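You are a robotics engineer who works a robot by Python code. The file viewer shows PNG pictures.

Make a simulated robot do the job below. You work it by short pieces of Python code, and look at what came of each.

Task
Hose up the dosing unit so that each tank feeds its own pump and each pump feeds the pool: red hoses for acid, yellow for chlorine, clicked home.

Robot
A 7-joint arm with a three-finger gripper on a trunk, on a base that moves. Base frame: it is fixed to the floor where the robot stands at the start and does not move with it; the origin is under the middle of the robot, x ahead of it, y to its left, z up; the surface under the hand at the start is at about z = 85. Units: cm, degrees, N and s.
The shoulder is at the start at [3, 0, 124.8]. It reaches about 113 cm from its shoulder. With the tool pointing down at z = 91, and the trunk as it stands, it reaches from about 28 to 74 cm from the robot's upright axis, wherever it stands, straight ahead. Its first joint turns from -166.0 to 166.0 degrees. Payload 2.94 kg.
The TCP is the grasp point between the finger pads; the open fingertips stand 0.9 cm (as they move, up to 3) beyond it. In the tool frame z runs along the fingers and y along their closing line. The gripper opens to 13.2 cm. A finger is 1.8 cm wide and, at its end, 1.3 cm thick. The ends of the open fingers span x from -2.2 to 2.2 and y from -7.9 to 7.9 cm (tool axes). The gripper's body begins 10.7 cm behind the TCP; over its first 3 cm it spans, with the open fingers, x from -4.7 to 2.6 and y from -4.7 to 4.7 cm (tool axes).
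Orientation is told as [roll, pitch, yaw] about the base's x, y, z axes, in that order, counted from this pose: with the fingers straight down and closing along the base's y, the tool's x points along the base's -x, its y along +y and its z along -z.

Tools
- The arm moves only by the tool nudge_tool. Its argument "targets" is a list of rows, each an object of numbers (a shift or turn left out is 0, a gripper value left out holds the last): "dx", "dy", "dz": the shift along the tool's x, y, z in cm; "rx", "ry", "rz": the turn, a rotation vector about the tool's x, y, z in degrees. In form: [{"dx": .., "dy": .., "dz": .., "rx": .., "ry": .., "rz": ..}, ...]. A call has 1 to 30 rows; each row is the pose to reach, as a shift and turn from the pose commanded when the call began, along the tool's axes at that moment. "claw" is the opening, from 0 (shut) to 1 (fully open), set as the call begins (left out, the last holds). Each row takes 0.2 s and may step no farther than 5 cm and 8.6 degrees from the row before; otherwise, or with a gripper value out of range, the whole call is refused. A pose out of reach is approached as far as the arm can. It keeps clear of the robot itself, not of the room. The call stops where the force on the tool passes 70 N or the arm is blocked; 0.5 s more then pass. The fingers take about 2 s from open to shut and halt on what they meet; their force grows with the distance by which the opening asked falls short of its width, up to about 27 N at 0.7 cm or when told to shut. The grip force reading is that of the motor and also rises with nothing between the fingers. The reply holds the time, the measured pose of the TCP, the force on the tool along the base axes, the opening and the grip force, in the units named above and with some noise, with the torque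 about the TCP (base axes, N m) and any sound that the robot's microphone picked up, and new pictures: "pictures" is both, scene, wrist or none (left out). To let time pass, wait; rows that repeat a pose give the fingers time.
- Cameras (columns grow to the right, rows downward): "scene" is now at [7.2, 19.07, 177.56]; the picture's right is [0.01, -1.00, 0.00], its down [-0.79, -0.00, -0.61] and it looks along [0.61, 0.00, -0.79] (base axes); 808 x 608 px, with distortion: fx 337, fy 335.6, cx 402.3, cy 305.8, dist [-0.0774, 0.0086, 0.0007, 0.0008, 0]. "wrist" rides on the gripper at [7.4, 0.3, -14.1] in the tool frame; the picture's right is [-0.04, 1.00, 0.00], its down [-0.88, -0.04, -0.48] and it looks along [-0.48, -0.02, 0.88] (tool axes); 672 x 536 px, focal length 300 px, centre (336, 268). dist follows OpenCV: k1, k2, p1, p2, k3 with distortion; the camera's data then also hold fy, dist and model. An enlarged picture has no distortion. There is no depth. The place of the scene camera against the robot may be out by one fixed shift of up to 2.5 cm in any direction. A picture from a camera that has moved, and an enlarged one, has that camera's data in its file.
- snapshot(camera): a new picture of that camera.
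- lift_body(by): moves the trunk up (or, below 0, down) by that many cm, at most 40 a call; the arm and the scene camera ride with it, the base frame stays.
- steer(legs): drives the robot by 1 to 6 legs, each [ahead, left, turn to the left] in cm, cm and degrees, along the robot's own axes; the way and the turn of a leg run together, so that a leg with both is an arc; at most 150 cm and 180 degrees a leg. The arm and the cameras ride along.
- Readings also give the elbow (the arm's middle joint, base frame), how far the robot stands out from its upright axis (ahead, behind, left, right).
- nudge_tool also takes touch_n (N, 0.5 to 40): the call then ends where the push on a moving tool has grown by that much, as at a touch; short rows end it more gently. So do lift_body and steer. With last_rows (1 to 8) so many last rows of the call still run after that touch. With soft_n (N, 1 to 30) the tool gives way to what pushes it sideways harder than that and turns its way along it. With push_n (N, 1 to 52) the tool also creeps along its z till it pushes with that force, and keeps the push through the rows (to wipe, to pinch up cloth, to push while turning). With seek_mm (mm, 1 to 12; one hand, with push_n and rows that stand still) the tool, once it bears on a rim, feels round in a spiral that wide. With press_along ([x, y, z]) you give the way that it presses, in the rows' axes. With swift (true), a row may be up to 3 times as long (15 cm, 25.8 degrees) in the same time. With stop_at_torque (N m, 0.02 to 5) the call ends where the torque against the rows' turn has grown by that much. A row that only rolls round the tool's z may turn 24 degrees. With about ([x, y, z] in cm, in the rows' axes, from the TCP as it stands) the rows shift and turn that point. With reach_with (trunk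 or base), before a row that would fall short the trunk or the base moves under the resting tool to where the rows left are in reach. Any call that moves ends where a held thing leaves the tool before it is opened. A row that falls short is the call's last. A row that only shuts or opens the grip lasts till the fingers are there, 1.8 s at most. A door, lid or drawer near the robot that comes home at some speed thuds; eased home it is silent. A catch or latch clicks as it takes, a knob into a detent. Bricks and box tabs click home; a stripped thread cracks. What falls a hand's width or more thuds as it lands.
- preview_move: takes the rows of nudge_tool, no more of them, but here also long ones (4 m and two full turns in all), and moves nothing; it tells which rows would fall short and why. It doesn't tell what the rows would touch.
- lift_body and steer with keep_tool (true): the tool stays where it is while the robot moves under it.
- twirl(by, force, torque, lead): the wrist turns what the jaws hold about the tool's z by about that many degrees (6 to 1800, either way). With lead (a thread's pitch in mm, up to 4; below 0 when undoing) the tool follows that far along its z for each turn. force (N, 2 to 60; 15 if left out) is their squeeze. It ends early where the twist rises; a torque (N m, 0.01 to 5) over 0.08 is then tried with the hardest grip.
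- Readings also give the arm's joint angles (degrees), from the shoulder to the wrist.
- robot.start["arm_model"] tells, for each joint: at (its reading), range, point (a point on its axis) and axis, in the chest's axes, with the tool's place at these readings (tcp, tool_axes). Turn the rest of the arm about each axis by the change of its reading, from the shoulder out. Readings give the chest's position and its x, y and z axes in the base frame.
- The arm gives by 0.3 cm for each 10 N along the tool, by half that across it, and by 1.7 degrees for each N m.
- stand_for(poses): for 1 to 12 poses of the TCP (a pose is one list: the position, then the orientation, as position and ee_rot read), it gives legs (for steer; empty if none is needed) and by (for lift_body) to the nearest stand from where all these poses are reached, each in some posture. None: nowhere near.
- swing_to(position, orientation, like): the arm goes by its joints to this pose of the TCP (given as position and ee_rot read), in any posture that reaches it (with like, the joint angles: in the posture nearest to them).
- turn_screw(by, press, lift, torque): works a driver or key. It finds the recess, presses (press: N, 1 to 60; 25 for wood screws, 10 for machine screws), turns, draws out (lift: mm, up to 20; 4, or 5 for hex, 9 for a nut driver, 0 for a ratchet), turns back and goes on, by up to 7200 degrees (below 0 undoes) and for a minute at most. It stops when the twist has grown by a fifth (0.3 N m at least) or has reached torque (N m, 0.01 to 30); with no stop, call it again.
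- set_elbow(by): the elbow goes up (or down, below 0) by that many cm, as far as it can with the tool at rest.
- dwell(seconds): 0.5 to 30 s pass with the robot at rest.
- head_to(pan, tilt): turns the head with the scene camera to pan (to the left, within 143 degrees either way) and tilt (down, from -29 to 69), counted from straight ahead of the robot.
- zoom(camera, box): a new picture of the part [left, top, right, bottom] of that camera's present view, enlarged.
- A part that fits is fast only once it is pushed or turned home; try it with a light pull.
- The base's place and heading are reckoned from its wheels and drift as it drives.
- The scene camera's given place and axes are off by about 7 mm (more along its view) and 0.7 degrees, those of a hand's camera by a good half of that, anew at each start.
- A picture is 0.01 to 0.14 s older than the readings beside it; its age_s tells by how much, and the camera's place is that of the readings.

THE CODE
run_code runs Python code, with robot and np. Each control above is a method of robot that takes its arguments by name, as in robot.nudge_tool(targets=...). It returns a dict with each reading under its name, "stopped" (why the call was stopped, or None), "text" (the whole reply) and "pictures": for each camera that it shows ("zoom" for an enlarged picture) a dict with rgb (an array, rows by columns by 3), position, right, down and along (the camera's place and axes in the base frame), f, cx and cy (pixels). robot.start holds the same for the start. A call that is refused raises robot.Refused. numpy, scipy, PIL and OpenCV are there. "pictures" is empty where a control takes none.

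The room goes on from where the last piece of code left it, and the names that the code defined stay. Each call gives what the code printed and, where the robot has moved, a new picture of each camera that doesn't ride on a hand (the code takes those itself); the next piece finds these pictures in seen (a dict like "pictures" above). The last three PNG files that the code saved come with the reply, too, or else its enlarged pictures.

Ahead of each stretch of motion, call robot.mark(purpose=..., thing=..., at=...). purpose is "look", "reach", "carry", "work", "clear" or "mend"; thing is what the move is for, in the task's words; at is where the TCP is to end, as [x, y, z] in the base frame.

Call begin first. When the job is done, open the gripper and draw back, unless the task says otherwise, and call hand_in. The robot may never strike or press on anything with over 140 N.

Request:
begin()

```text
The code runs in /workdir/runs/start0.
time: 0.0
position: [50.82, -13.21, 124.09]
ee_rot: [0.0, 0.1, -0.1]
contact_force: [-0.9, 0.0, -1.3]
ft_torque: [0.05, 0.0, 0.01]
gripper_width: 13.19
finger_force: 0.1
joint angles: [15.6, 0.9, 16.3, 101.5, 0.0, 61.2, -15.6]
elbow: [13.65, -2.51, 167.56]
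trunk travel left (down, up): [-31.2, 22.8]
robot x, y, heading: [0.28, 0.4, -0.0]
stands out: [56.6, 27.0, 27.1, 27.0]
chest position: [0.5, 0.04, 124.75]
chest axes: [[1.0, 0.0, -0.0035], [0.0, 1.0, -0.0001], [0.0035, 0.0001, 1.0]]
head pan, tilt: [0.3, 51.9]
at 0 s; pictures: scene
```

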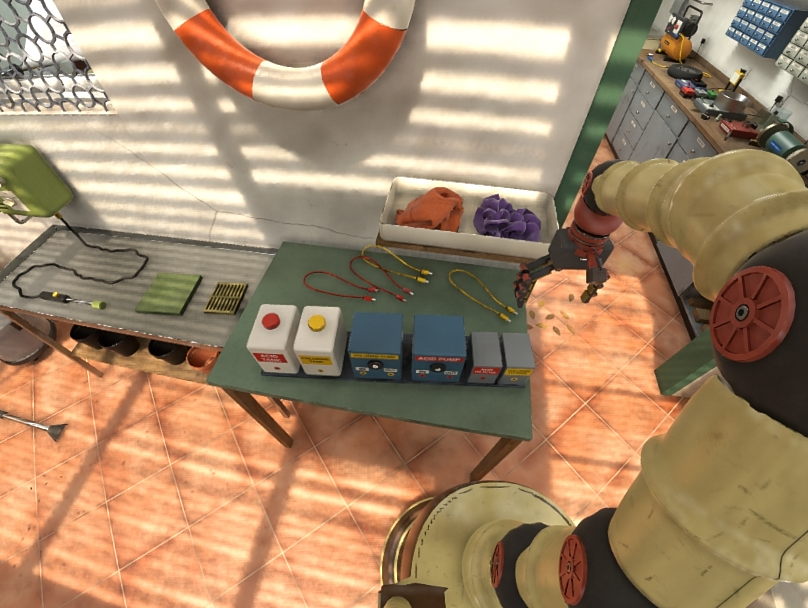

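```python
from PIL import Image
print(robot.start.keys())
print(robot.start['arm_model'])
def save(p,name): Image.fromarray(p['rgb']).save(name)
r=robot.zoom(camera='scene',box=[230,280,400,400]); save(r['pictures']['zoom'],'z1.png'); print({k:v for k,v in r['pictures']['zoom'].items() if k!='rgb'}, r['pictures']['zoom']['rgb'].shape)
r=robot.zoom(camera='scene',box=[390,290,550,410]); save(r['pictures']['zoom'],'z2.png')
r=robot.zoom(camera='scene',box=[290,200,530,360]); save(r['pictures']['zoom'],'z3.png')
print(r['text'])
```

```text
dict_keys(['stopped', 'text', 'time', 'position', 'ee_rot', 'contact_force', 'ft_torque', 'gripper_width', 'finger_force', 'joint angles', 'elbow', 'trunk travel left (down, up)', 'robot x, y, heading', 'stands out', 'chest position', 'chest axes', 'head pan, tilt', 'pictures', 'arm_model'])
{'at': [15.56, 0.87, 16.33, 101.46, 0.03, 61.19, -15.57], 'range': [[-164.0, 164.0], [-84.0, 118.0], [-26.0, 95.0], [2.0, 147.0], [-164.0, 164.0], [-115.0, 115.0], [-172.0, 172.0]], 'point': [[2.62, -0.01, -17.68], [2.56, -0.02, 0.12], [2.81, -0.11, 22.48], [12.93, -2.95, 42.64], [26.03, -6.59, 40.0], [49.8, -13.2, 26.62], [49.85, -13.2, 19.62]], 'axis': [[0.0035, 0.0001, -1.0], [0.2682, 0.9634, 0.0011], [0.2682, 0.9634, 0.0011], [0.2682, 0.9634, 0.0011], [0.847, -0.2353, -0.4767], [0.2685, 0.9633, 0.0016], [0.0061, 0.0, -1.0]], 'slides': [False, False, False, False, False, False, False], 'tcp': [49.97, -13.2, -0.18], 'tool_axes': [[-1.0, 0.0, -0.0061], [0.0, 1.0, 0.0], [0.0061, 0.0, -1.0]]}
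{'position': array([  7.2 ,  19.07, 177.56]), 'right': array([ 5.4e-03, -1.0e+00,  1.0e-04]), 'down': array([-0.7891, -0.0044, -0.6142]), 'along': array([ 0.6142,  0.0033, -0.7891]), 'f': 1557.2, 'cx': 818.8, 'cy': 141.3, 'age_s': 0.049} (609, 808, 3)
3.31 times; it has an f, cx and cy of its own
at 0 s; pictures: z1.png, z2.png, z3.png
```

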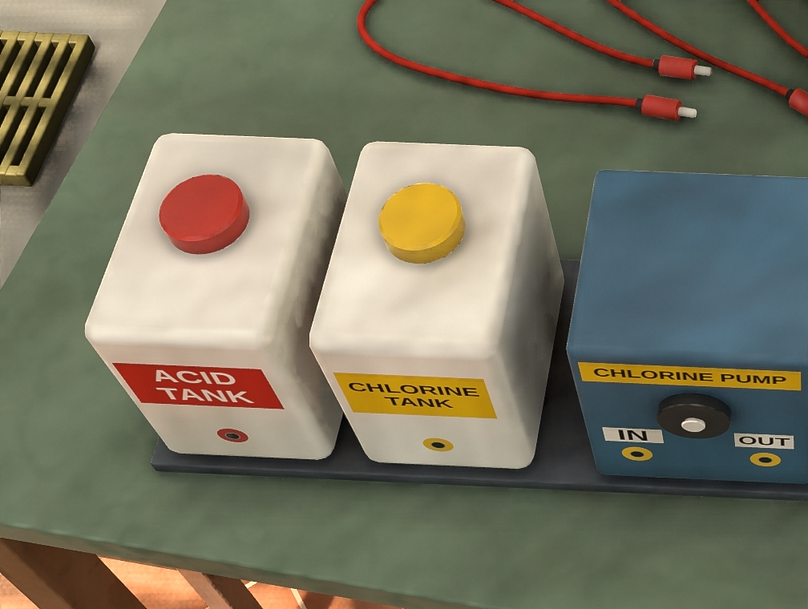

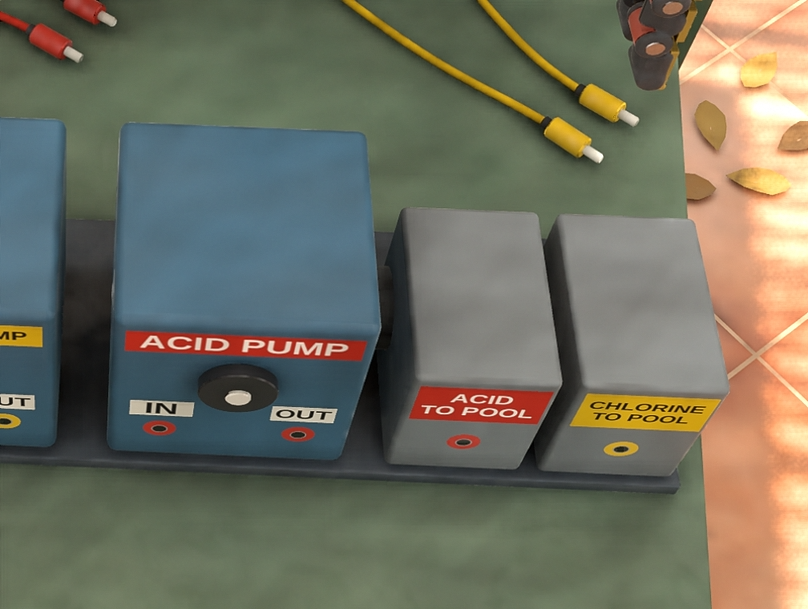

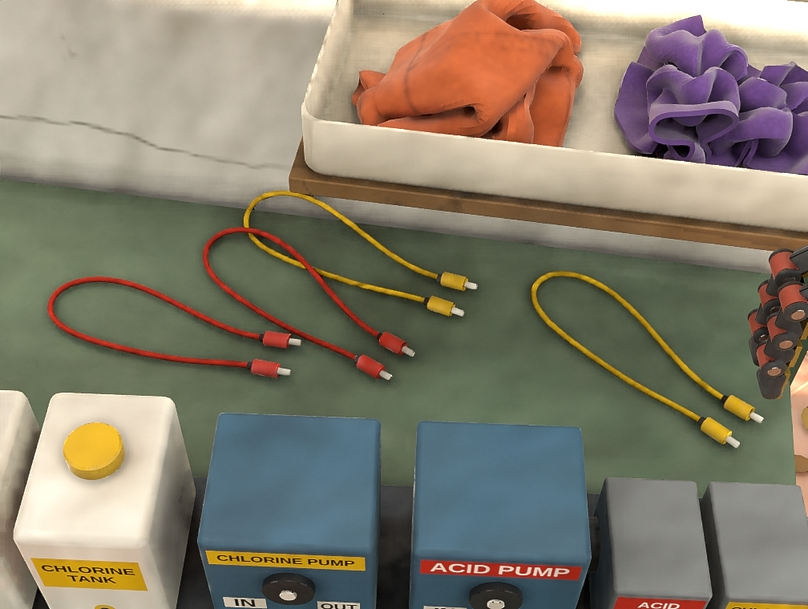

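```python
import cv2
from scipy.spatial.transform import Rotation as Rot
np.set_printoptions(precision=2,suppress=True)
def ray(p,u,v):
    if 'dist' in p and p['dist'] is not None:
        K=np.array([[p['f'],0,p['cx']],[0,p.get('fy',p['f']),p['cy']],[0,0,1]])
        x,y=cv2.undistortPoints(np.array([[[u,v]]],float),K,np.array(p['dist'],float))[0,0]
    else:
        x=(u-p['cx'])/p['f'];y=(v-p['cy'])/p['f']
    d=np.array(p['along'])+x*np.array(p['right'])+y*np.array(p['down'])
    return np.array(p['position'],float),d/np.linalg.norm(d)
def onz(p,u,v,z):
    o,d=ray(p,u,v);return o+d*(z-o[2])/d[2]
def proj(p,P):
    d=np.array(P,float)-np.array(p['position'])
    z=d@np.array(p['along']);return np.array([p['cx']+p['f']*(d@np.array(p['right']))/z,p['cy']+p['f']*(d@np.array(p['down']))/z])
def zoom(cam,box,name=None):
    p=robot.zoom(camera=cam,box=[int(b) for b in box])['pictures']['zoom']
    if name: save(p,name)
    return p
r=robot.snapshot(camera='wrist'); w0=r['pictures']['wrist']; save(w0,'w.png'); print({k:v for k,v in w0.items() if k!='rgb'})
s0=robot.start['pictures']['scene'];print({k:v for k,v in s0.items() if k!='rgb'})
for uv in [(208,383),(532,438),(283,242),(520,264),(262,376),(526,388)]:
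    print(uv,onz(s0,*uv,85))
zA=zoom('scene',[350,255,440,320],'z1.png')
zB=zoom('scene',[440,260,530,330],'z2.png')
```

```text
{'position': array([ 43.43, -13.02, 138.13]), 'right': array([0.04, 1.  , 0.  ]), 'down': array([ 0.88, -0.04,  0.47]), 'along': array([ 0.47, -0.02, -0.88]), 'f': 300.3, 'cx': 336.0, 'cy': 268.0, 'age_s': 0.041}
{'position': array([  7.2 ,  19.07, 177.56]), 'right': array([ 0.01, -1.  ,  0.  ]), 'down': array([-0.79, -0.  , -0.61]), 'along': array([ 0.61,  0.  , -0.79]), 'f': 337.0, 'cx': 402.3, 'cy': 305.8, 'fy': 335.6, 'dist': array([-0.08,  0.01,  0.  ,  0.  ,  0.  ]), 'model': 'radial', 'age_s': 0.049}
(208, 383) [49.17 78.24 85.  ]
(532, 438) [ 33.86 -15.93  85.  ]
(283, 242) [112.69  69.18  85.  ]
(520, 264) [100.25 -26.31  85.  ]
(262, 376) [51.89 61.96 85.  ]
(526, 388) [ 48.51 -17.3   85.  ]
at 0 s; pictures: w.png, z1.png, z2.png
```

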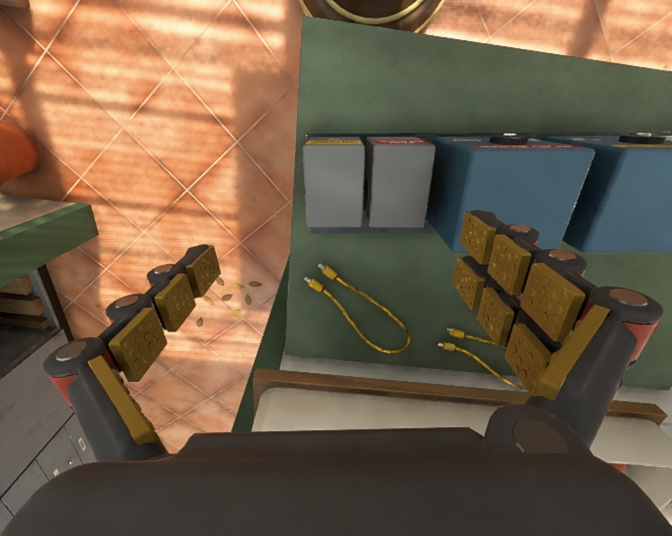

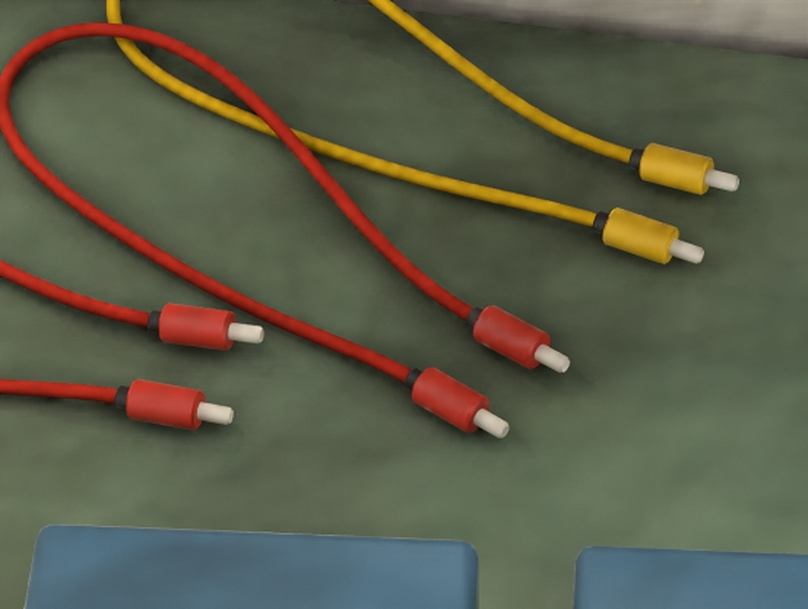

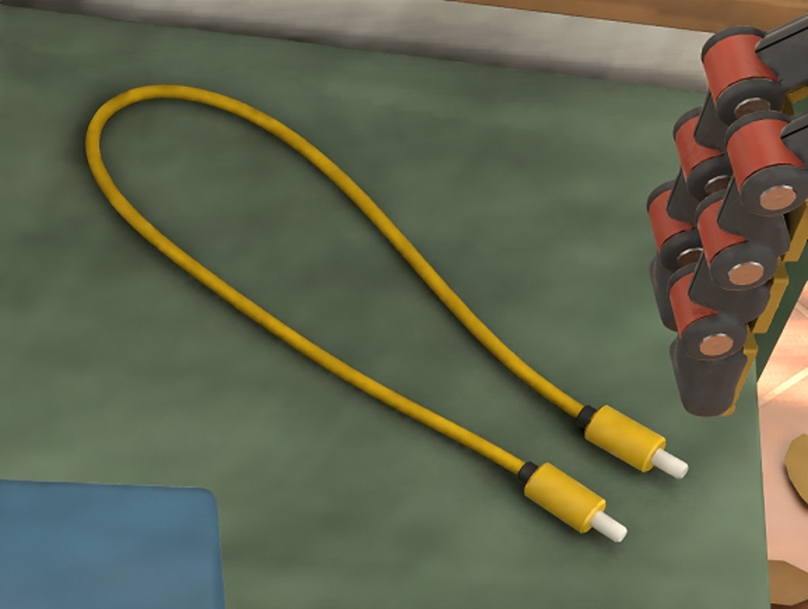

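```python
wA=zoom('wrist',[280,240,420,360],'z1.png')
wB=zoom('wrist',[290,110,450,240],'z2.png')
wC=zoom('wrist',[420,300,532,390],'z3.png')
for p in (wA,wB,wC): print(p['rgb'].shape,p['f'],p['cx'],p['cy'])
np.set_printoptions(precision=4,suppress=True)
print(w0['right'],w0['down'],w0['along'],w0['position'])
np.set_printoptions(precision=2,suppress=True)
```

```text
(536, 672, 3) 1341.1 273.5 125.1
(536, 672, 3) 1238.0 195.8 651.4
(536, 672, 3) 1788.2 -497.8 -190.6
[0.0428 0.9991 0.0017] [ 0.8799 -0.0384  0.4735] [ 0.4731 -0.0187 -0.8808] [ 43.43 -13.02 138.13]
at 0 s; pictures: z1.png, z2.png, z3.png
```

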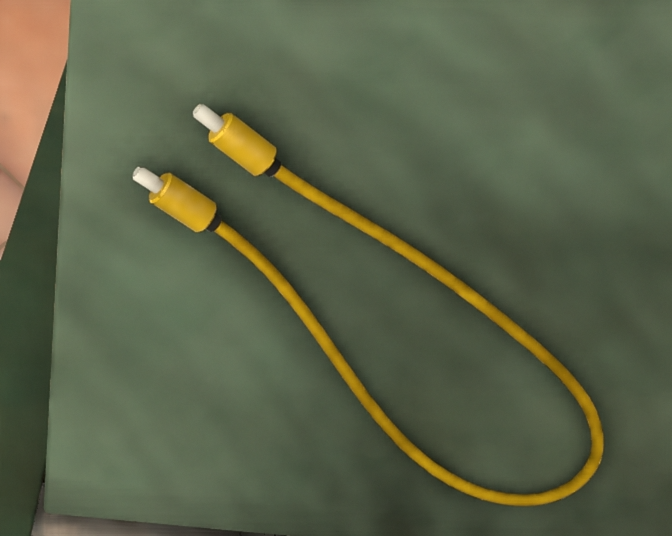

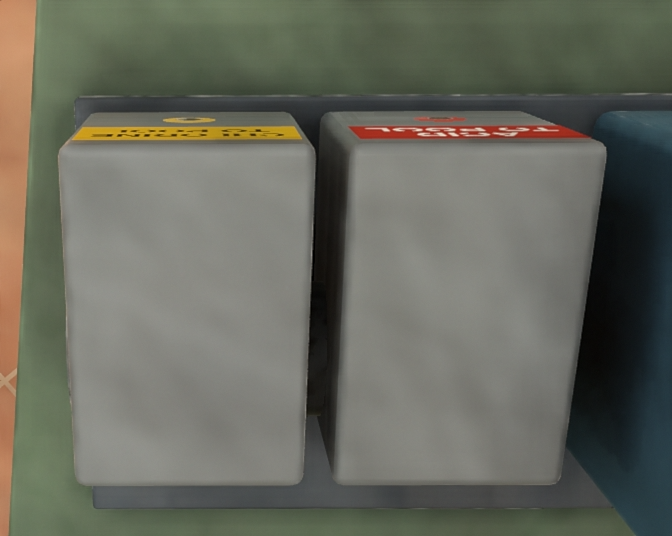

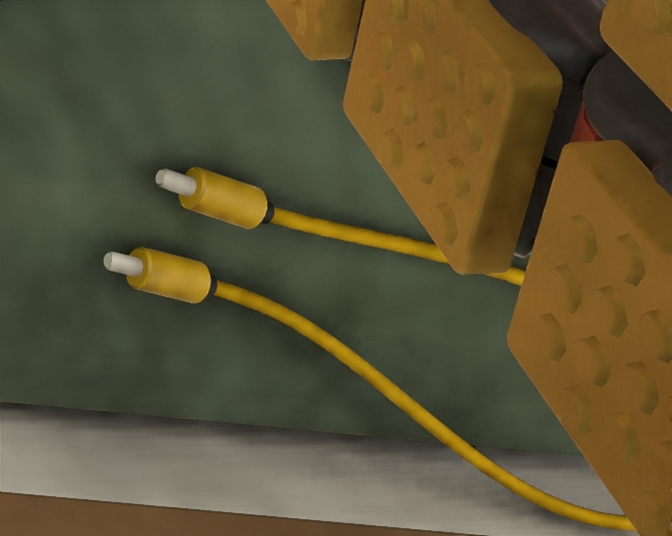

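```python
def tri(*obs):
    A=np.zeros((3,3));b=np.zeros(3);R=[]
    for p,u,v in obs:
        o,d=ray(p,u,v);M=np.eye(3)-np.outer(d,d);A+=M;b+=M@o;R.append((o,M))
    P=np.linalg.solve(A,b);return P,[round(float(np.linalg.norm(M@(P-o))),2) for o,M in R]
zP1=zoom('scene',[230,280,400,400]);zP2=zoom('scene',[390,290,550,410]);zH=zoom('scene',[290,200,530,360])
print('Y2a tip',tri((zB,624,535),(wA,198,110)),'boot',tri((zB,521,468),(wA,279,172)))
print('Y2b tip',tri((zB,685,470),(wA,137,174)),'boot',tri((zB,580,413),(wA,220,226)))
print('Y1a tip',tri((zA,702,255),(wC,159,178)),'boot',tri((zA,595,220),(wC,274,214)))
print('Y1b tip',tri((zA,737,184),(wC,107,261)),'boot',tri((zA,631,157),(wC,217,288)))
print('port cl pool',tri((zP2,621,449),(wB,189,120)))
print('port ac pool',tri((zP2,463,442),(wB,439,119)))
print('table corner',tri((s0,532,438),(w0,303,16)))
print('plate corner',tri((zP2,679,487),(wB,76,96)))
print('box top back',tri((zP2,694,220),(wB,77,483)),tri((zP2,403,209),(wB,562,483)))
print('shelf corner',tri((s0,549,262),(w0,254,371)))
zQ1=zoom('scene',[250,335,340,395],'z1.png');zQ2=zoom('scene',[345,335,435,395],'z2.png');zQ3=zoom('scene',[435,340,535,400],'z3.png')
```

```text
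Y2a tip (array([ 71.23, -17.08,  86.01]), [0.72, 0.72]) boot (array([ 74.87, -13.75,  85.44]), [0.66, 0.66])
Y2b tip (array([ 74.45, -20.1 ,  85.9 ]), [0.71, 0.71]) boot (array([ 77.84, -16.66,  85.17]), [0.65, 0.65])
Y1a tip (array([89.15, 10.01, 85.64]), [0.58, 0.58]) boot (array([90.65, 14.37, 86.12]), [0.56, 0.56])
Y1b tip (array([93.01,  8.44, 85.8 ]), [0.55, 0.55]) boot (array([94.42, 12.81, 85.95]), [0.52, 0.52])
port cl pool (array([ 48.12, -12.78,  90.69]), [0.77, 0.77])
port ac pool (array([48.56, -3.94, 90.36]), [0.77, 0.77])
table corner (array([ 33.01, -16.15,  86.53]), [0.88, 0.88])
plate corner (array([ 47.38, -16.93,  87.41]), [0.82, 0.82])
box top back (array([ 59.14, -17.31,  97.21]), [0.73, 0.73]) (array([59.84, -0.49, 97.19]), [0.56, 0.56])
shelf corner (array([ 90.52, -31.73,  94.8 ]), [0.75, 0.75])
at 0 s; pictures: z1.png, z2.png, z3.png
```

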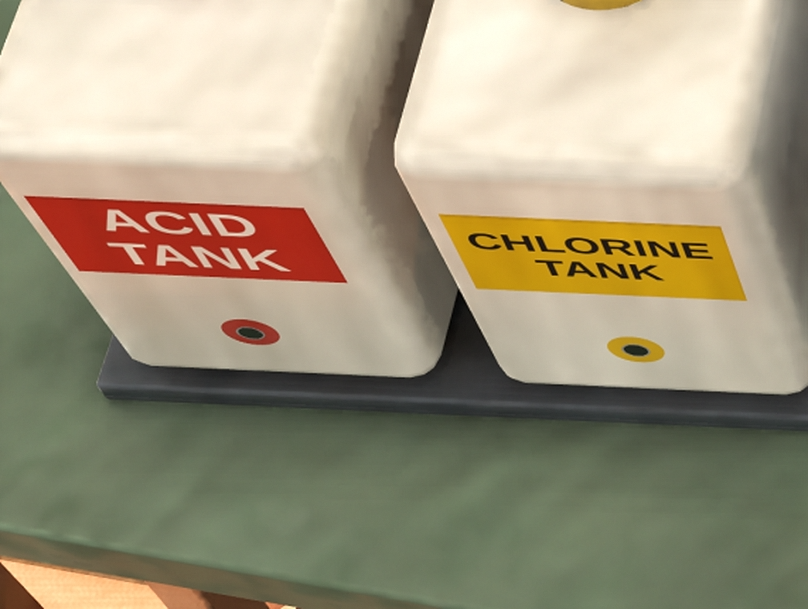

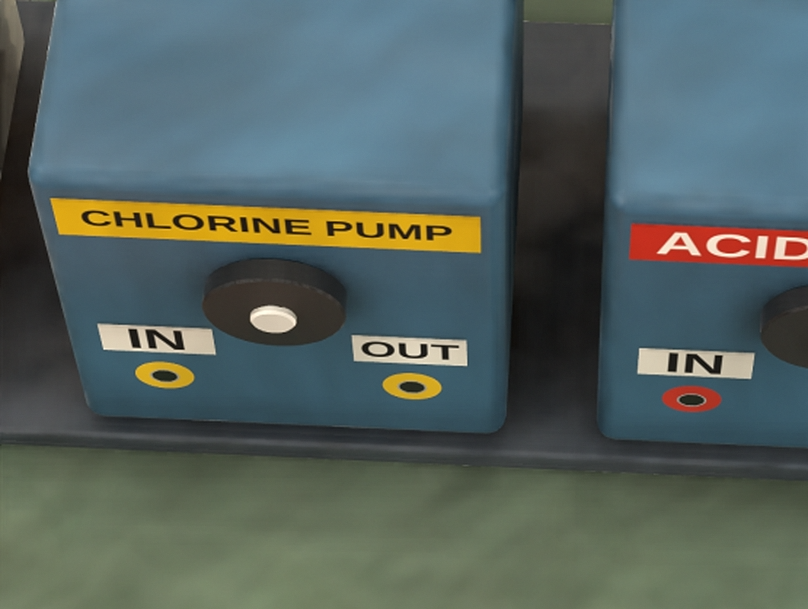

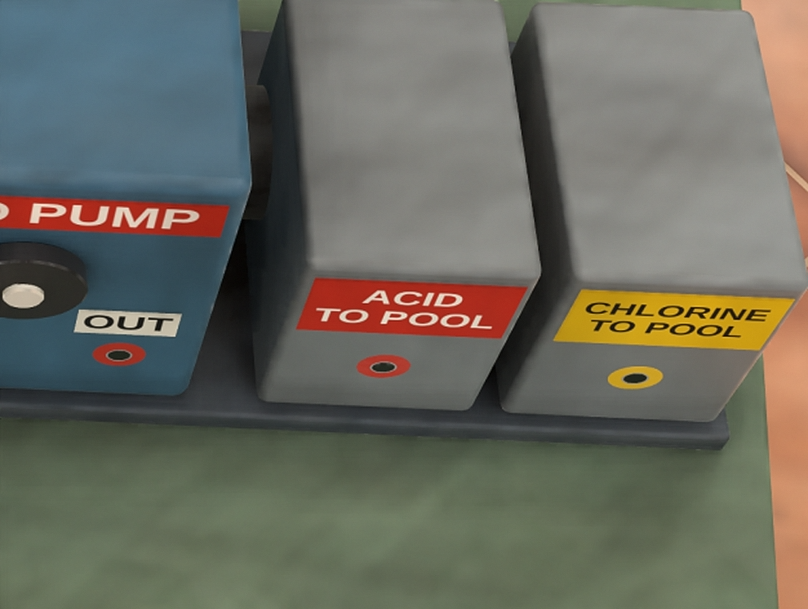

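```python
portpix={'AT':(zQ1,250,332),'CT':(zQ1,636,350),'CI':(zQ2,165,375),'CO':(zQ2,412,386),'AI':(zQ2,691,399),'AO':(zQ3,119,355),'AP':(zQ3,383,367),'CP':(zQ3,635,378)}
ports0={k:onz(*v,90) for k,v in portpix.items()}
for k,v in ports0.items(): print(k,v)
def plen(p,pts,z=85.5):
    P=np.array([onz(p,*q,z) for q in pts]);return np.linalg.norm(np.diff(P,axis=0),axis=1).sum(),P
L,P=plen(zH,[(250,365),(200,363),(150,354),(100,343),(65,330),(51,310),(58,290),(80,280),(115,280),(150,292),(190,312),(225,329),(262,338)]);print('R1',L);print(P[:,:2])
L,P=plen(zH,[(356,357),(300,334),(250,306),(218,280),(206,255),(215,237),(240,229),(275,238),(305,263),(335,295),(360,322),(380,335)]);print('R2',L);print(P[:,:2])
L,P=plen(zH,[(425,299),(380,291),(330,276),(280,256),(252,238),(246,215),(260,197),(290,194),(325,207),(365,236),(405,263),(438,277)]);print('Y1',L);print(P[:,:2])
L,P=plen(zH,[(700,421),(650,392),(600,360),(560,332),(537,305),(535,285),(555,273),(590,281),(625,305),(660,342),(690,374),(725,398)]);print('Y2',L);print(P[:,:2])
plugpix={'R1a':(zA,(232,415),(117,397)),'R1b':(zA,(262,335),(149,320)),'R2a':(zA,(506,431),(409,376)),'R2b':(zA,(567,366),(470,314)),'Y1a':(zA,(702,255),(595,220)),'Y1b':(zA,(737,184),(631,157)),'Y2a':(zB,(624,535),(521,468)),'Y2b':(zB,(685,470),(580,413))}
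for k,(p,a,b) in plugpix.items():
    A=onz(p,*a,86.1);B=onz(p,*b,86.1);print(k,A,B,np.linalg.norm(A-B).round(2),np.degrees(np.arctan2(*(A-B)[1::-1])).round(1))
a=ports0['CP'];b=ports0['AT'];u=(b-a)/np.linalg.norm(b-a);n=np.array([u[1],-u[0],0]);print(n,np.degrees(np.arctan2(n[1],n[0])))
def onface(p,uu,v,off=0):
    o,d=ray(p,uu,v);return o+d*((a-off*n-o)@n)/(d@n)
print('tank top',onface(zQ1,560,170),'pump top',onface(zQ2,260,185),'pool top',onface(zQ3,420,268),'bottom',onface(zQ2,280,423))
print('disc',onface(zQ2,203,300,0.6),onface(zQ2,346,305,0.6),onface(zQ2,275,258,0),onface(zQ2,275,346,1),onface(zQ2,273,320,1.5))
print('ring',onface(zQ2,383,385),onface(zQ2,441,387),'hole',onface(zQ2,398,385),onface(zQ2,425,387))
for uv in [(303,115),(303,165),(292,178),(290,190)]: print(uv,[onz(zH,*uv,z) for z in (95,100,105)])
z=zoom('scene',[360,160,570,300],'z1.png')
z=zoom('wrist',[240,330,500,460],'z2.png')
```

```text
AT [52.01 55.74 90.  ]
CT [51.42 42.85 90.  ]
CI [50.88 30.49 90.  ]
CO [50.54 22.59 90.  ]
AI [50.13 13.71 90.  ]
AO [49.77  5.79 90.  ]
AP [49.35 -3.58 90.  ]
CP [ 48.98 -12.48  90.  ]
R1 54.13377193931222
[[82.52 33.12]
 [82.76 38.49]
 [83.99 44.  ]
 [85.51 49.63]
 [87.35 53.76]
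 [90.29 55.84]
 [93.32 55.61]
 [94.89 53.39]
 [94.91 49.42]
 [93.07 45.19]
 [90.08 40.36]
 [87.6  36.25]
 [86.32 32.1 ]]
R2 54.17915932593694
[[ 83.69  21.82]
 [ 86.92  28.  ]
 [ 91.01  33.77]
 [ 94.97  37.71]
 [ 98.95  39.47]
 [101.92  38.71]
 [103.28  35.88]
 [101.79  31.65]
 [ 97.72  27.94]
 [ 92.73  24.34]
 [ 88.7   21.47]
 [ 86.82  19.26]]
Y1 56.32439556353963
[[ 92.17  14.24]
 [ 93.37  19.29]
 [ 95.67  25.  ]
 [ 98.83  30.89]
 [101.77  34.35]
 [105.68  35.36]
 [108.84  33.91]
 [109.4   30.3 ]
 [107.12  25.96]
 [102.18  21.09]
 [ 97.78  16.43]
 [ 95.58  12.69]]
Y2 53.48300675733141
[[ 75.34 -13.65]
 [ 79.09  -9.06]
 [ 83.41  -4.33]
 [ 87.36  -0.42]
 [ 91.34   1.76]
 [ 94.39   1.74]
 [ 96.29  -0.7 ]
 [ 95.05  -4.56]
 [ 91.39  -8.05]
 [ 85.98 -11.14]
 [ 81.54 -13.66]
 [ 78.34 -16.77]]
R1a [81.04 28.73 86.1 ] [81.92 33.29 86.1 ] 4.64 -101.0
R1b [85.14 27.76 86.1 ] [85.9  32.32 86.1 ] 4.62 -99.5
R2a [80.3  18.05 86.1 ] [83.05 21.87 86.1 ] 4.71 -125.8
R2b [83.6  15.63 86.1 ] [86.29 19.48 86.1 ] 4.69 -125.0
Y1a [89.51 10.05 86.1 ] [91.42 14.37 86.1 ] 4.72 -113.8
Y1b [93.48  8.44 86.1 ] [95.   12.79 86.1 ] 4.62 -109.2
Y2a [ 71.93 -16.8   86.1 ] [ 75.14 -13.37  86.1 ] 4.7 -133.1
Y2b [ 75.07 -19.81  86.1 ] [ 77.89 -16.2   86.1 ] 4.58 -127.9
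[ 1.   -0.04  0.  ] -2.5449919648353316
tank top [ 51.44  42.87 101.64] pump top [ 50.72  26.62 102.31] pool top [49.38 -3.41 97.42] bottom [50.73 27.   86.88]
disc [50.21 28.71 96.32] [50.02 24.39 96.41] [50.71 26.46 98.03] [49.72 26.64 94.31] [49.21 26.5  96.97]
ring [50.58 23.51 89.98] [50.5  21.66 90.02] hole [50.56 23.03 90.02] [50.52 22.17 89.97]
(303, 115) [array([112.4 ,  28.36,  95.  ]), array([106.03,  27.79, 100.  ]), array([ 99.66,  27.23, 105.  ])]
(303, 165) [array([103.62,  27.95,  95.  ]), array([ 97.78,  27.41, 100.  ]), array([ 91.94,  26.87, 105.  ])]
(292, 178) [array([101.45,  29.06,  95.  ]), array([ 95.75,  28.45, 100.  ]), array([ 90.04,  27.85, 105.  ])]
(290, 190) [array([99.5 , 29.18, 95.  ]), array([ 93.91,  28.56, 100.  ]), array([ 88.32,  27.95, 105.  ])]
at 0 s; pictures: z1.png, z2.png
```

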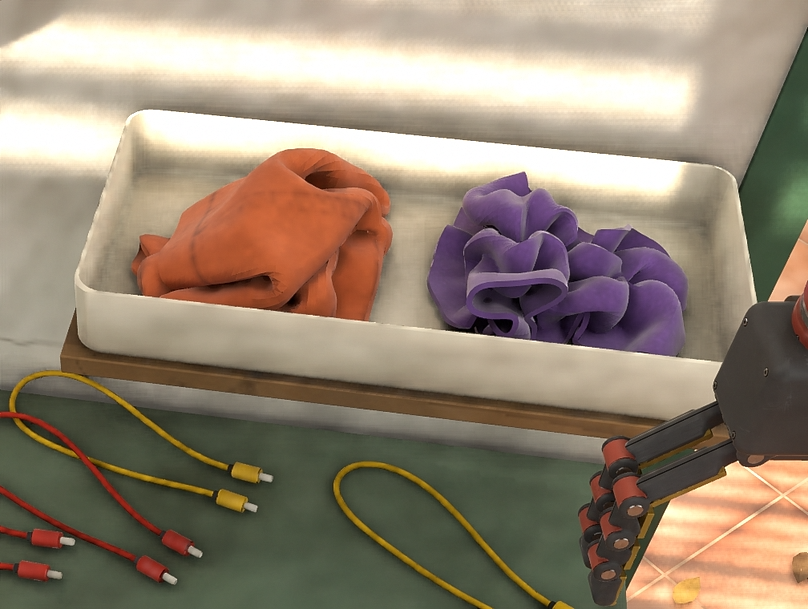

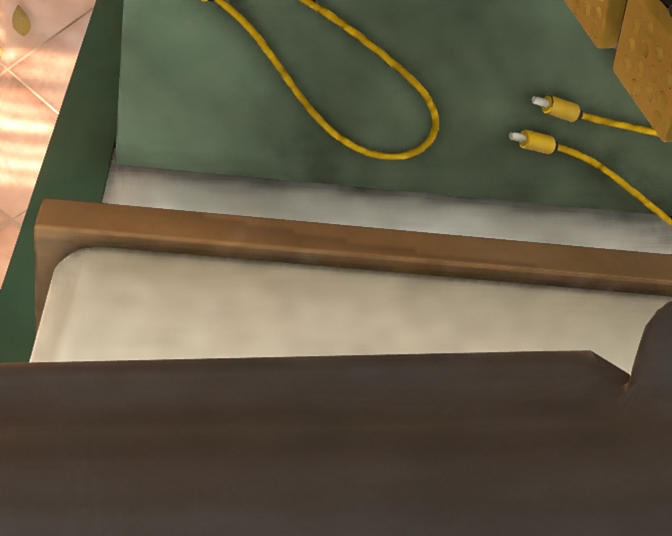

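```python
wD=zoom('wrist',[560,360,672,450],'z1.png')
zS=zoom('scene',[360,205,450,270],'z2.png')
print(tri((zH,290,190),(w0,659,405)),tri((zH,291,178),(w0,667,420)))
```

```text
(array([ 79.16,  27.01, 112.78]), [0.31, 0.31]) (array([ 79.61,  26.83, 114.16]), [0.02, 0.02])
at 0 s; pictures: z1.png, z2.png
```

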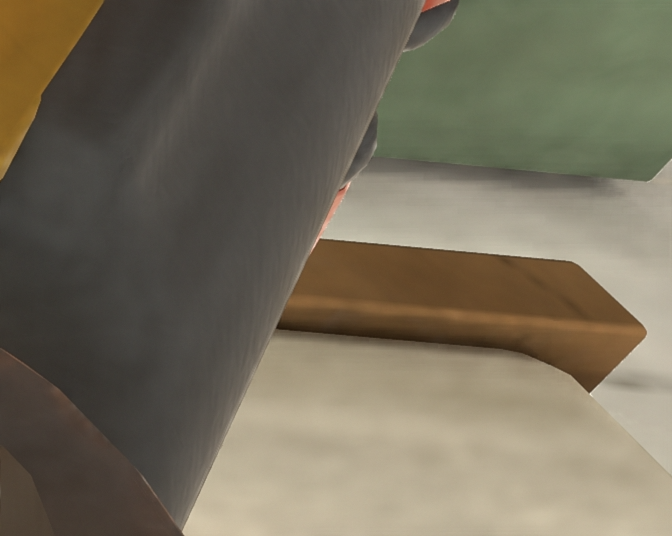

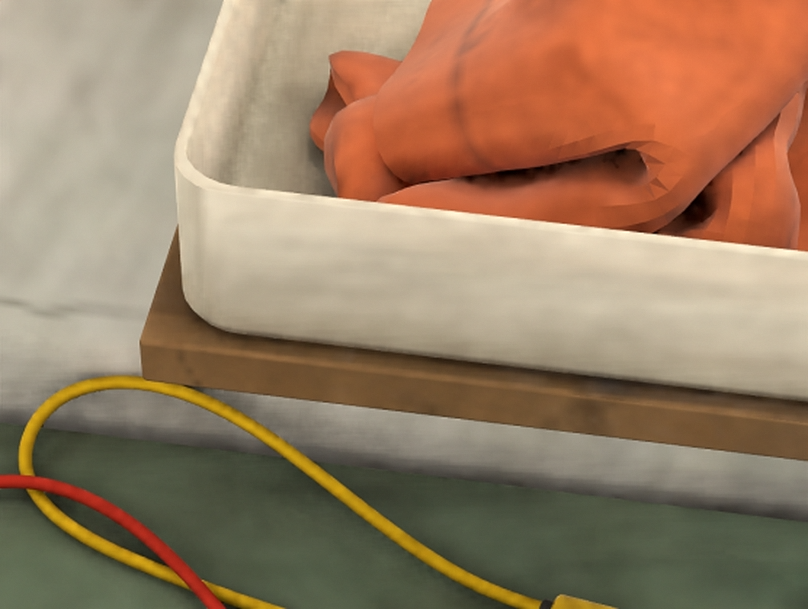

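```python
g0=zoom('scene',[490,190,650,320],'z1.png')
g1=zoom('wrist',[20,220,260,450],'z2.png')
g2=zoom('wrist',[430,190,672,420],'z3.png')
print(tri((zS,141,378),(wD,574,262)),tri((zS,140,343),(wD,646,332)))
```

```text
(array([ 79.5 ,  27.14, 112.33]), [0.28, 0.28]) (array([ 79.42,  27.05, 113.97]), [0.19, 0.19])
at 0 s; pictures: z1.png, z2.png, z3.png
```

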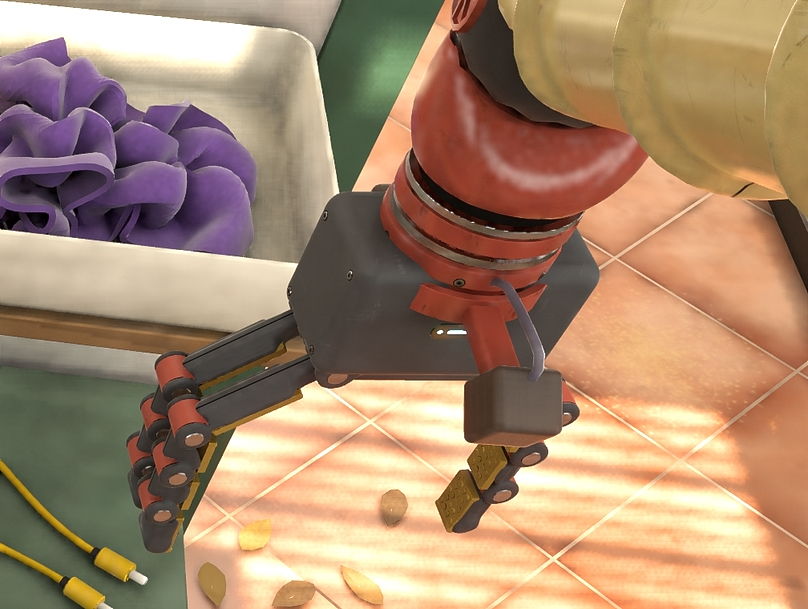

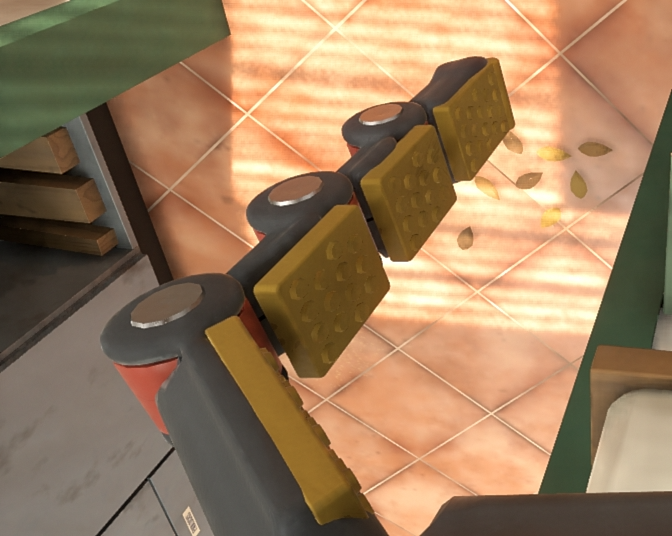

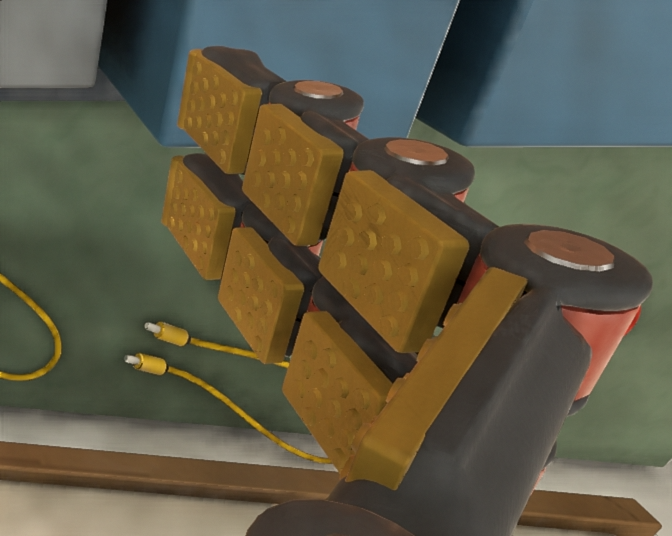

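```python
R0=np.diag([-1.,1,-1])
def RofE(e): return Rot.from_euler('xyz',e,degrees=True).as_matrix()@R0
def EofR(R): return Rot.from_matrix(R@R0).as_euler('xyz',degrees=True)
def Rg(yaw,th=0,ph=0):
    # yaw: direction of tool -x (plug's pin); th: lean back from the pin; ph: roll about the pin axis
    return (Rot.from_euler('z',yaw,degrees=True)*Rot.from_euler('x',ph,degrees=True)*Rot.from_euler('y',-th,degrees=True)).as_matrix()@R0
def pose(r): return np.array(r['position'],float),RofE(r['ee_rot'])
def row(P0,Ra,P,R):
    d=Ra.T@(np.array(P)-P0);w=Rot.from_matrix(Ra.T@R).as_rotvec(degrees=True)
    return dict(zip(('dx','dy','dz','rx','ry','rz'),[float(x) for x in (*d,*w)]))
r=robot.snapshot(camera='wrist');print(r.keys(),r['text'])
P0,Ra=pose(robot.start)
for x in (74,80,85,88):
    print(x,robot.preview_move(targets=[row(P0,Ra,[x,0,88],Rg(0))])['text'])
print(robot.preview_move(targets=[row(P0,Ra,[58,-8,166],Rg(-45,10))])['text'])
print(robot.preview_move(targets=[row(P0,Ra,[58,-8,166],Rg(-20,50))])['text'])
print(robot.preview_move(targets=[row(P0,Ra,[31,-5,92.3],Rg(-2.5,12))])['text'])
print(robot.preview_move(targets=[row(P0,Ra,[35,-5,92.3],Rg(-2.5,12))])['text'])
for z in (0,10.7,14,19.8,26.8): 
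    P=P0+[0,0,z];print(z,proj(g0,P),g0['f']/((P-g0['position'])@g0['along']))
g3=zoom('scene',[540,130,740,280],'z1.png')
print(proj(g3,P0+[0,0,26.8]),g3['f']/((P0+[0,0,26.8]-g3['position'])@g3['along']))
```

```text
dict_keys(['stopped', 'text', 'taken', 'pictures']) taken
74 every row is in reach
80 every row is in reach
85 every row is in reach
88 every row is in reach
would fall short: row 1 (row 1: joint 6 at its end (1 is at the shoulder); short by 0.9 cm and 1.0 degrees; the last pose is in reach with the trunk moved by 10.0 cm; with reach_with the robot looks for a place from which the rows are in reach)
every row is in reach
every row is in reach
every row is in reach
0 [335.52 512.73] 21.686151803033585
10.7 [434.05 345.95] 24.715938381545683
14 [470.24 284.68] 25.828860979393685
19.8 [542.42 162.48] 28.0486620720591
26.8 [647.98 -16.21] 31.294667103371534
[309.6  252.99] 24.25509547136187
at 0 s; pictures: scene, z1.png
```

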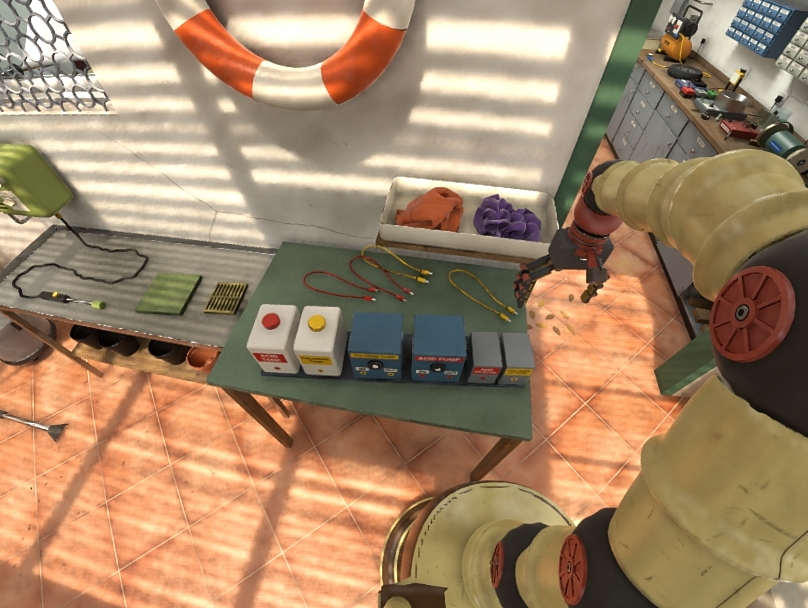

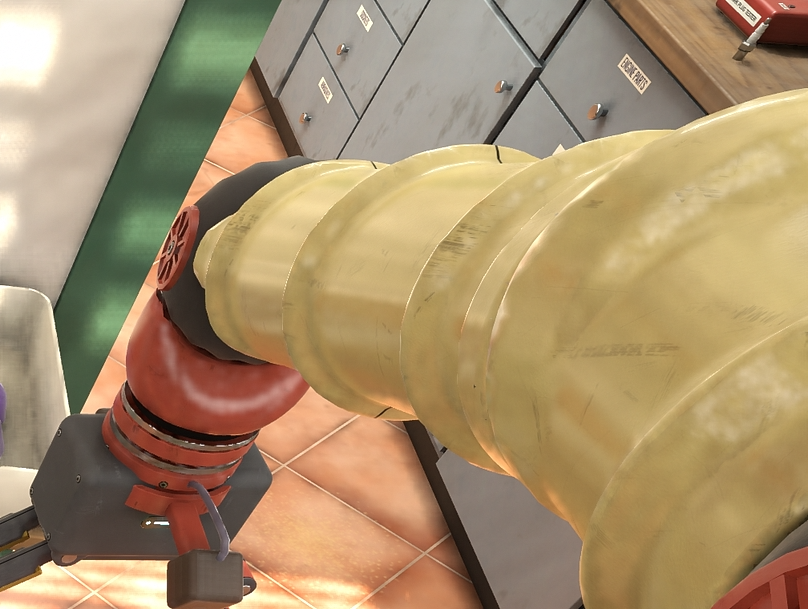

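```python
robot.mark(purpose='reach',thing='red hose',at=[63.5,34.5,124])
r=robot.steer(legs=[[12.7,47.6,0]]);print(r['text'])
last=r
s1=r['pictures']['scene']
w1=robot.snapshot(camera='wrist')['pictures']['wrist'];save(w1,'w.png')
print(proj(s1,[92,30,86]))
```

```text
time: 3.4
position: [63.89, 34.88, 124.01]
ee_rot: [-0.1, 0.1, 0.0]
contact_force: [0.8, -0.5, -0.2]
ft_torque: [-0.02, 0.02, 0.03]
gripper_width: 13.19
finger_force: 0.0
joint angles: [15.5, 0.9, 16.3, 101.4, 0.0, 61.3, -15.5]
elbow: [26.33, 44.74, 167.36]
trunk travel left (down, up): [-31.2, 22.8]
robot x, y, heading: [13.16, 47.7, 0.0]
stands out: [56.7, 28.9, 27.2, 27.2]
chest position: [13.41, 47.96, 124.73]
chest axes: [[1.0, 0.0012, -0.0037], [-0.0012, 1.0, -0.0005], [0.0037, 0.0005, 1.0]]
head pan, tilt: [0.3, 51.9]
[510.95 305.18]
at 3 s; pictures: scene, w.png
```

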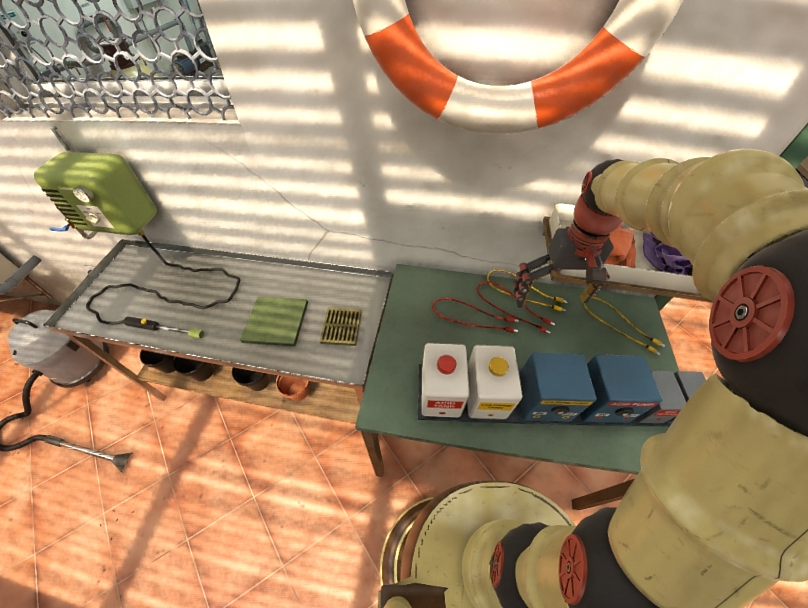

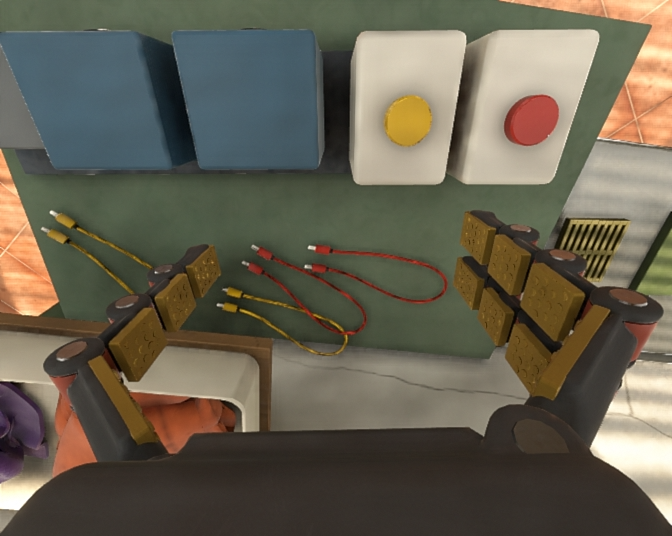

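```python
w1A=zoom('wrist',[210,228,340,328],'z1.png')
s1A=zoom('scene',[470,255,590,345],'z2.png')
w1B=zoom('wrist',[220,260,400,400],'z3.png')
```

```text
at 3 s; pictures: z1.png, z2.png, z3.png
```

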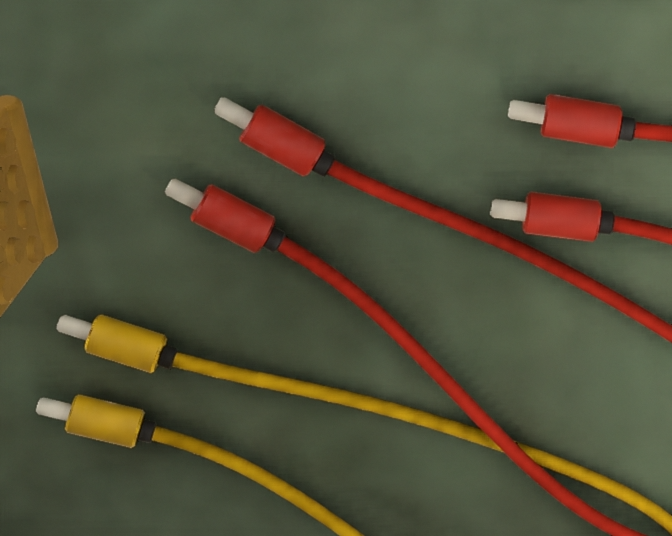

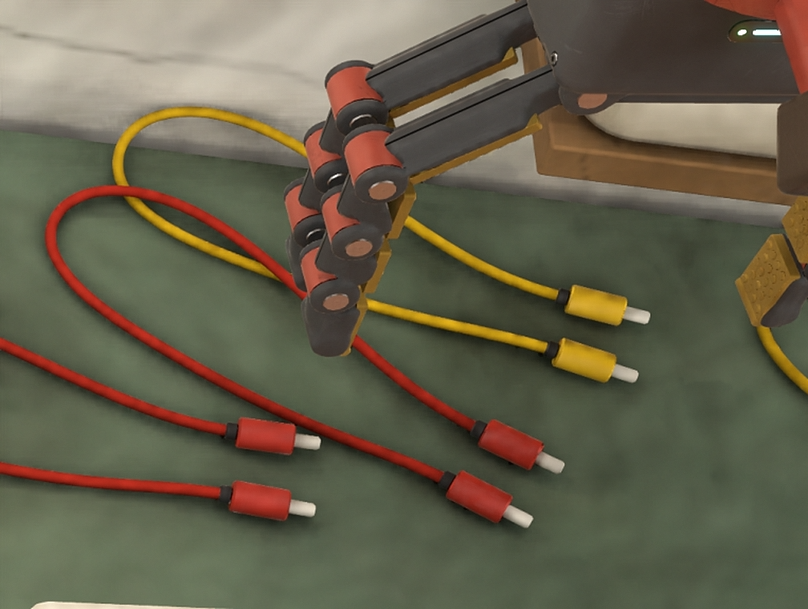

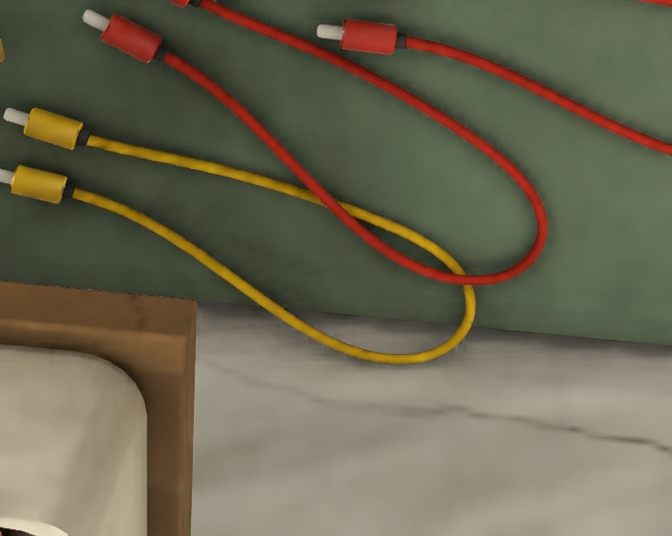

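```python
w1C=zoom('wrist',[10,185,122,275],'z1.png')
s1B=zoom('scene',[410,330,590,450],'z2.png')
s1C=zoom('scene',[560,320,720,440],'z3.png')
```

```text
at 3 s; pictures: z1.png, z2.png, z3.png
```

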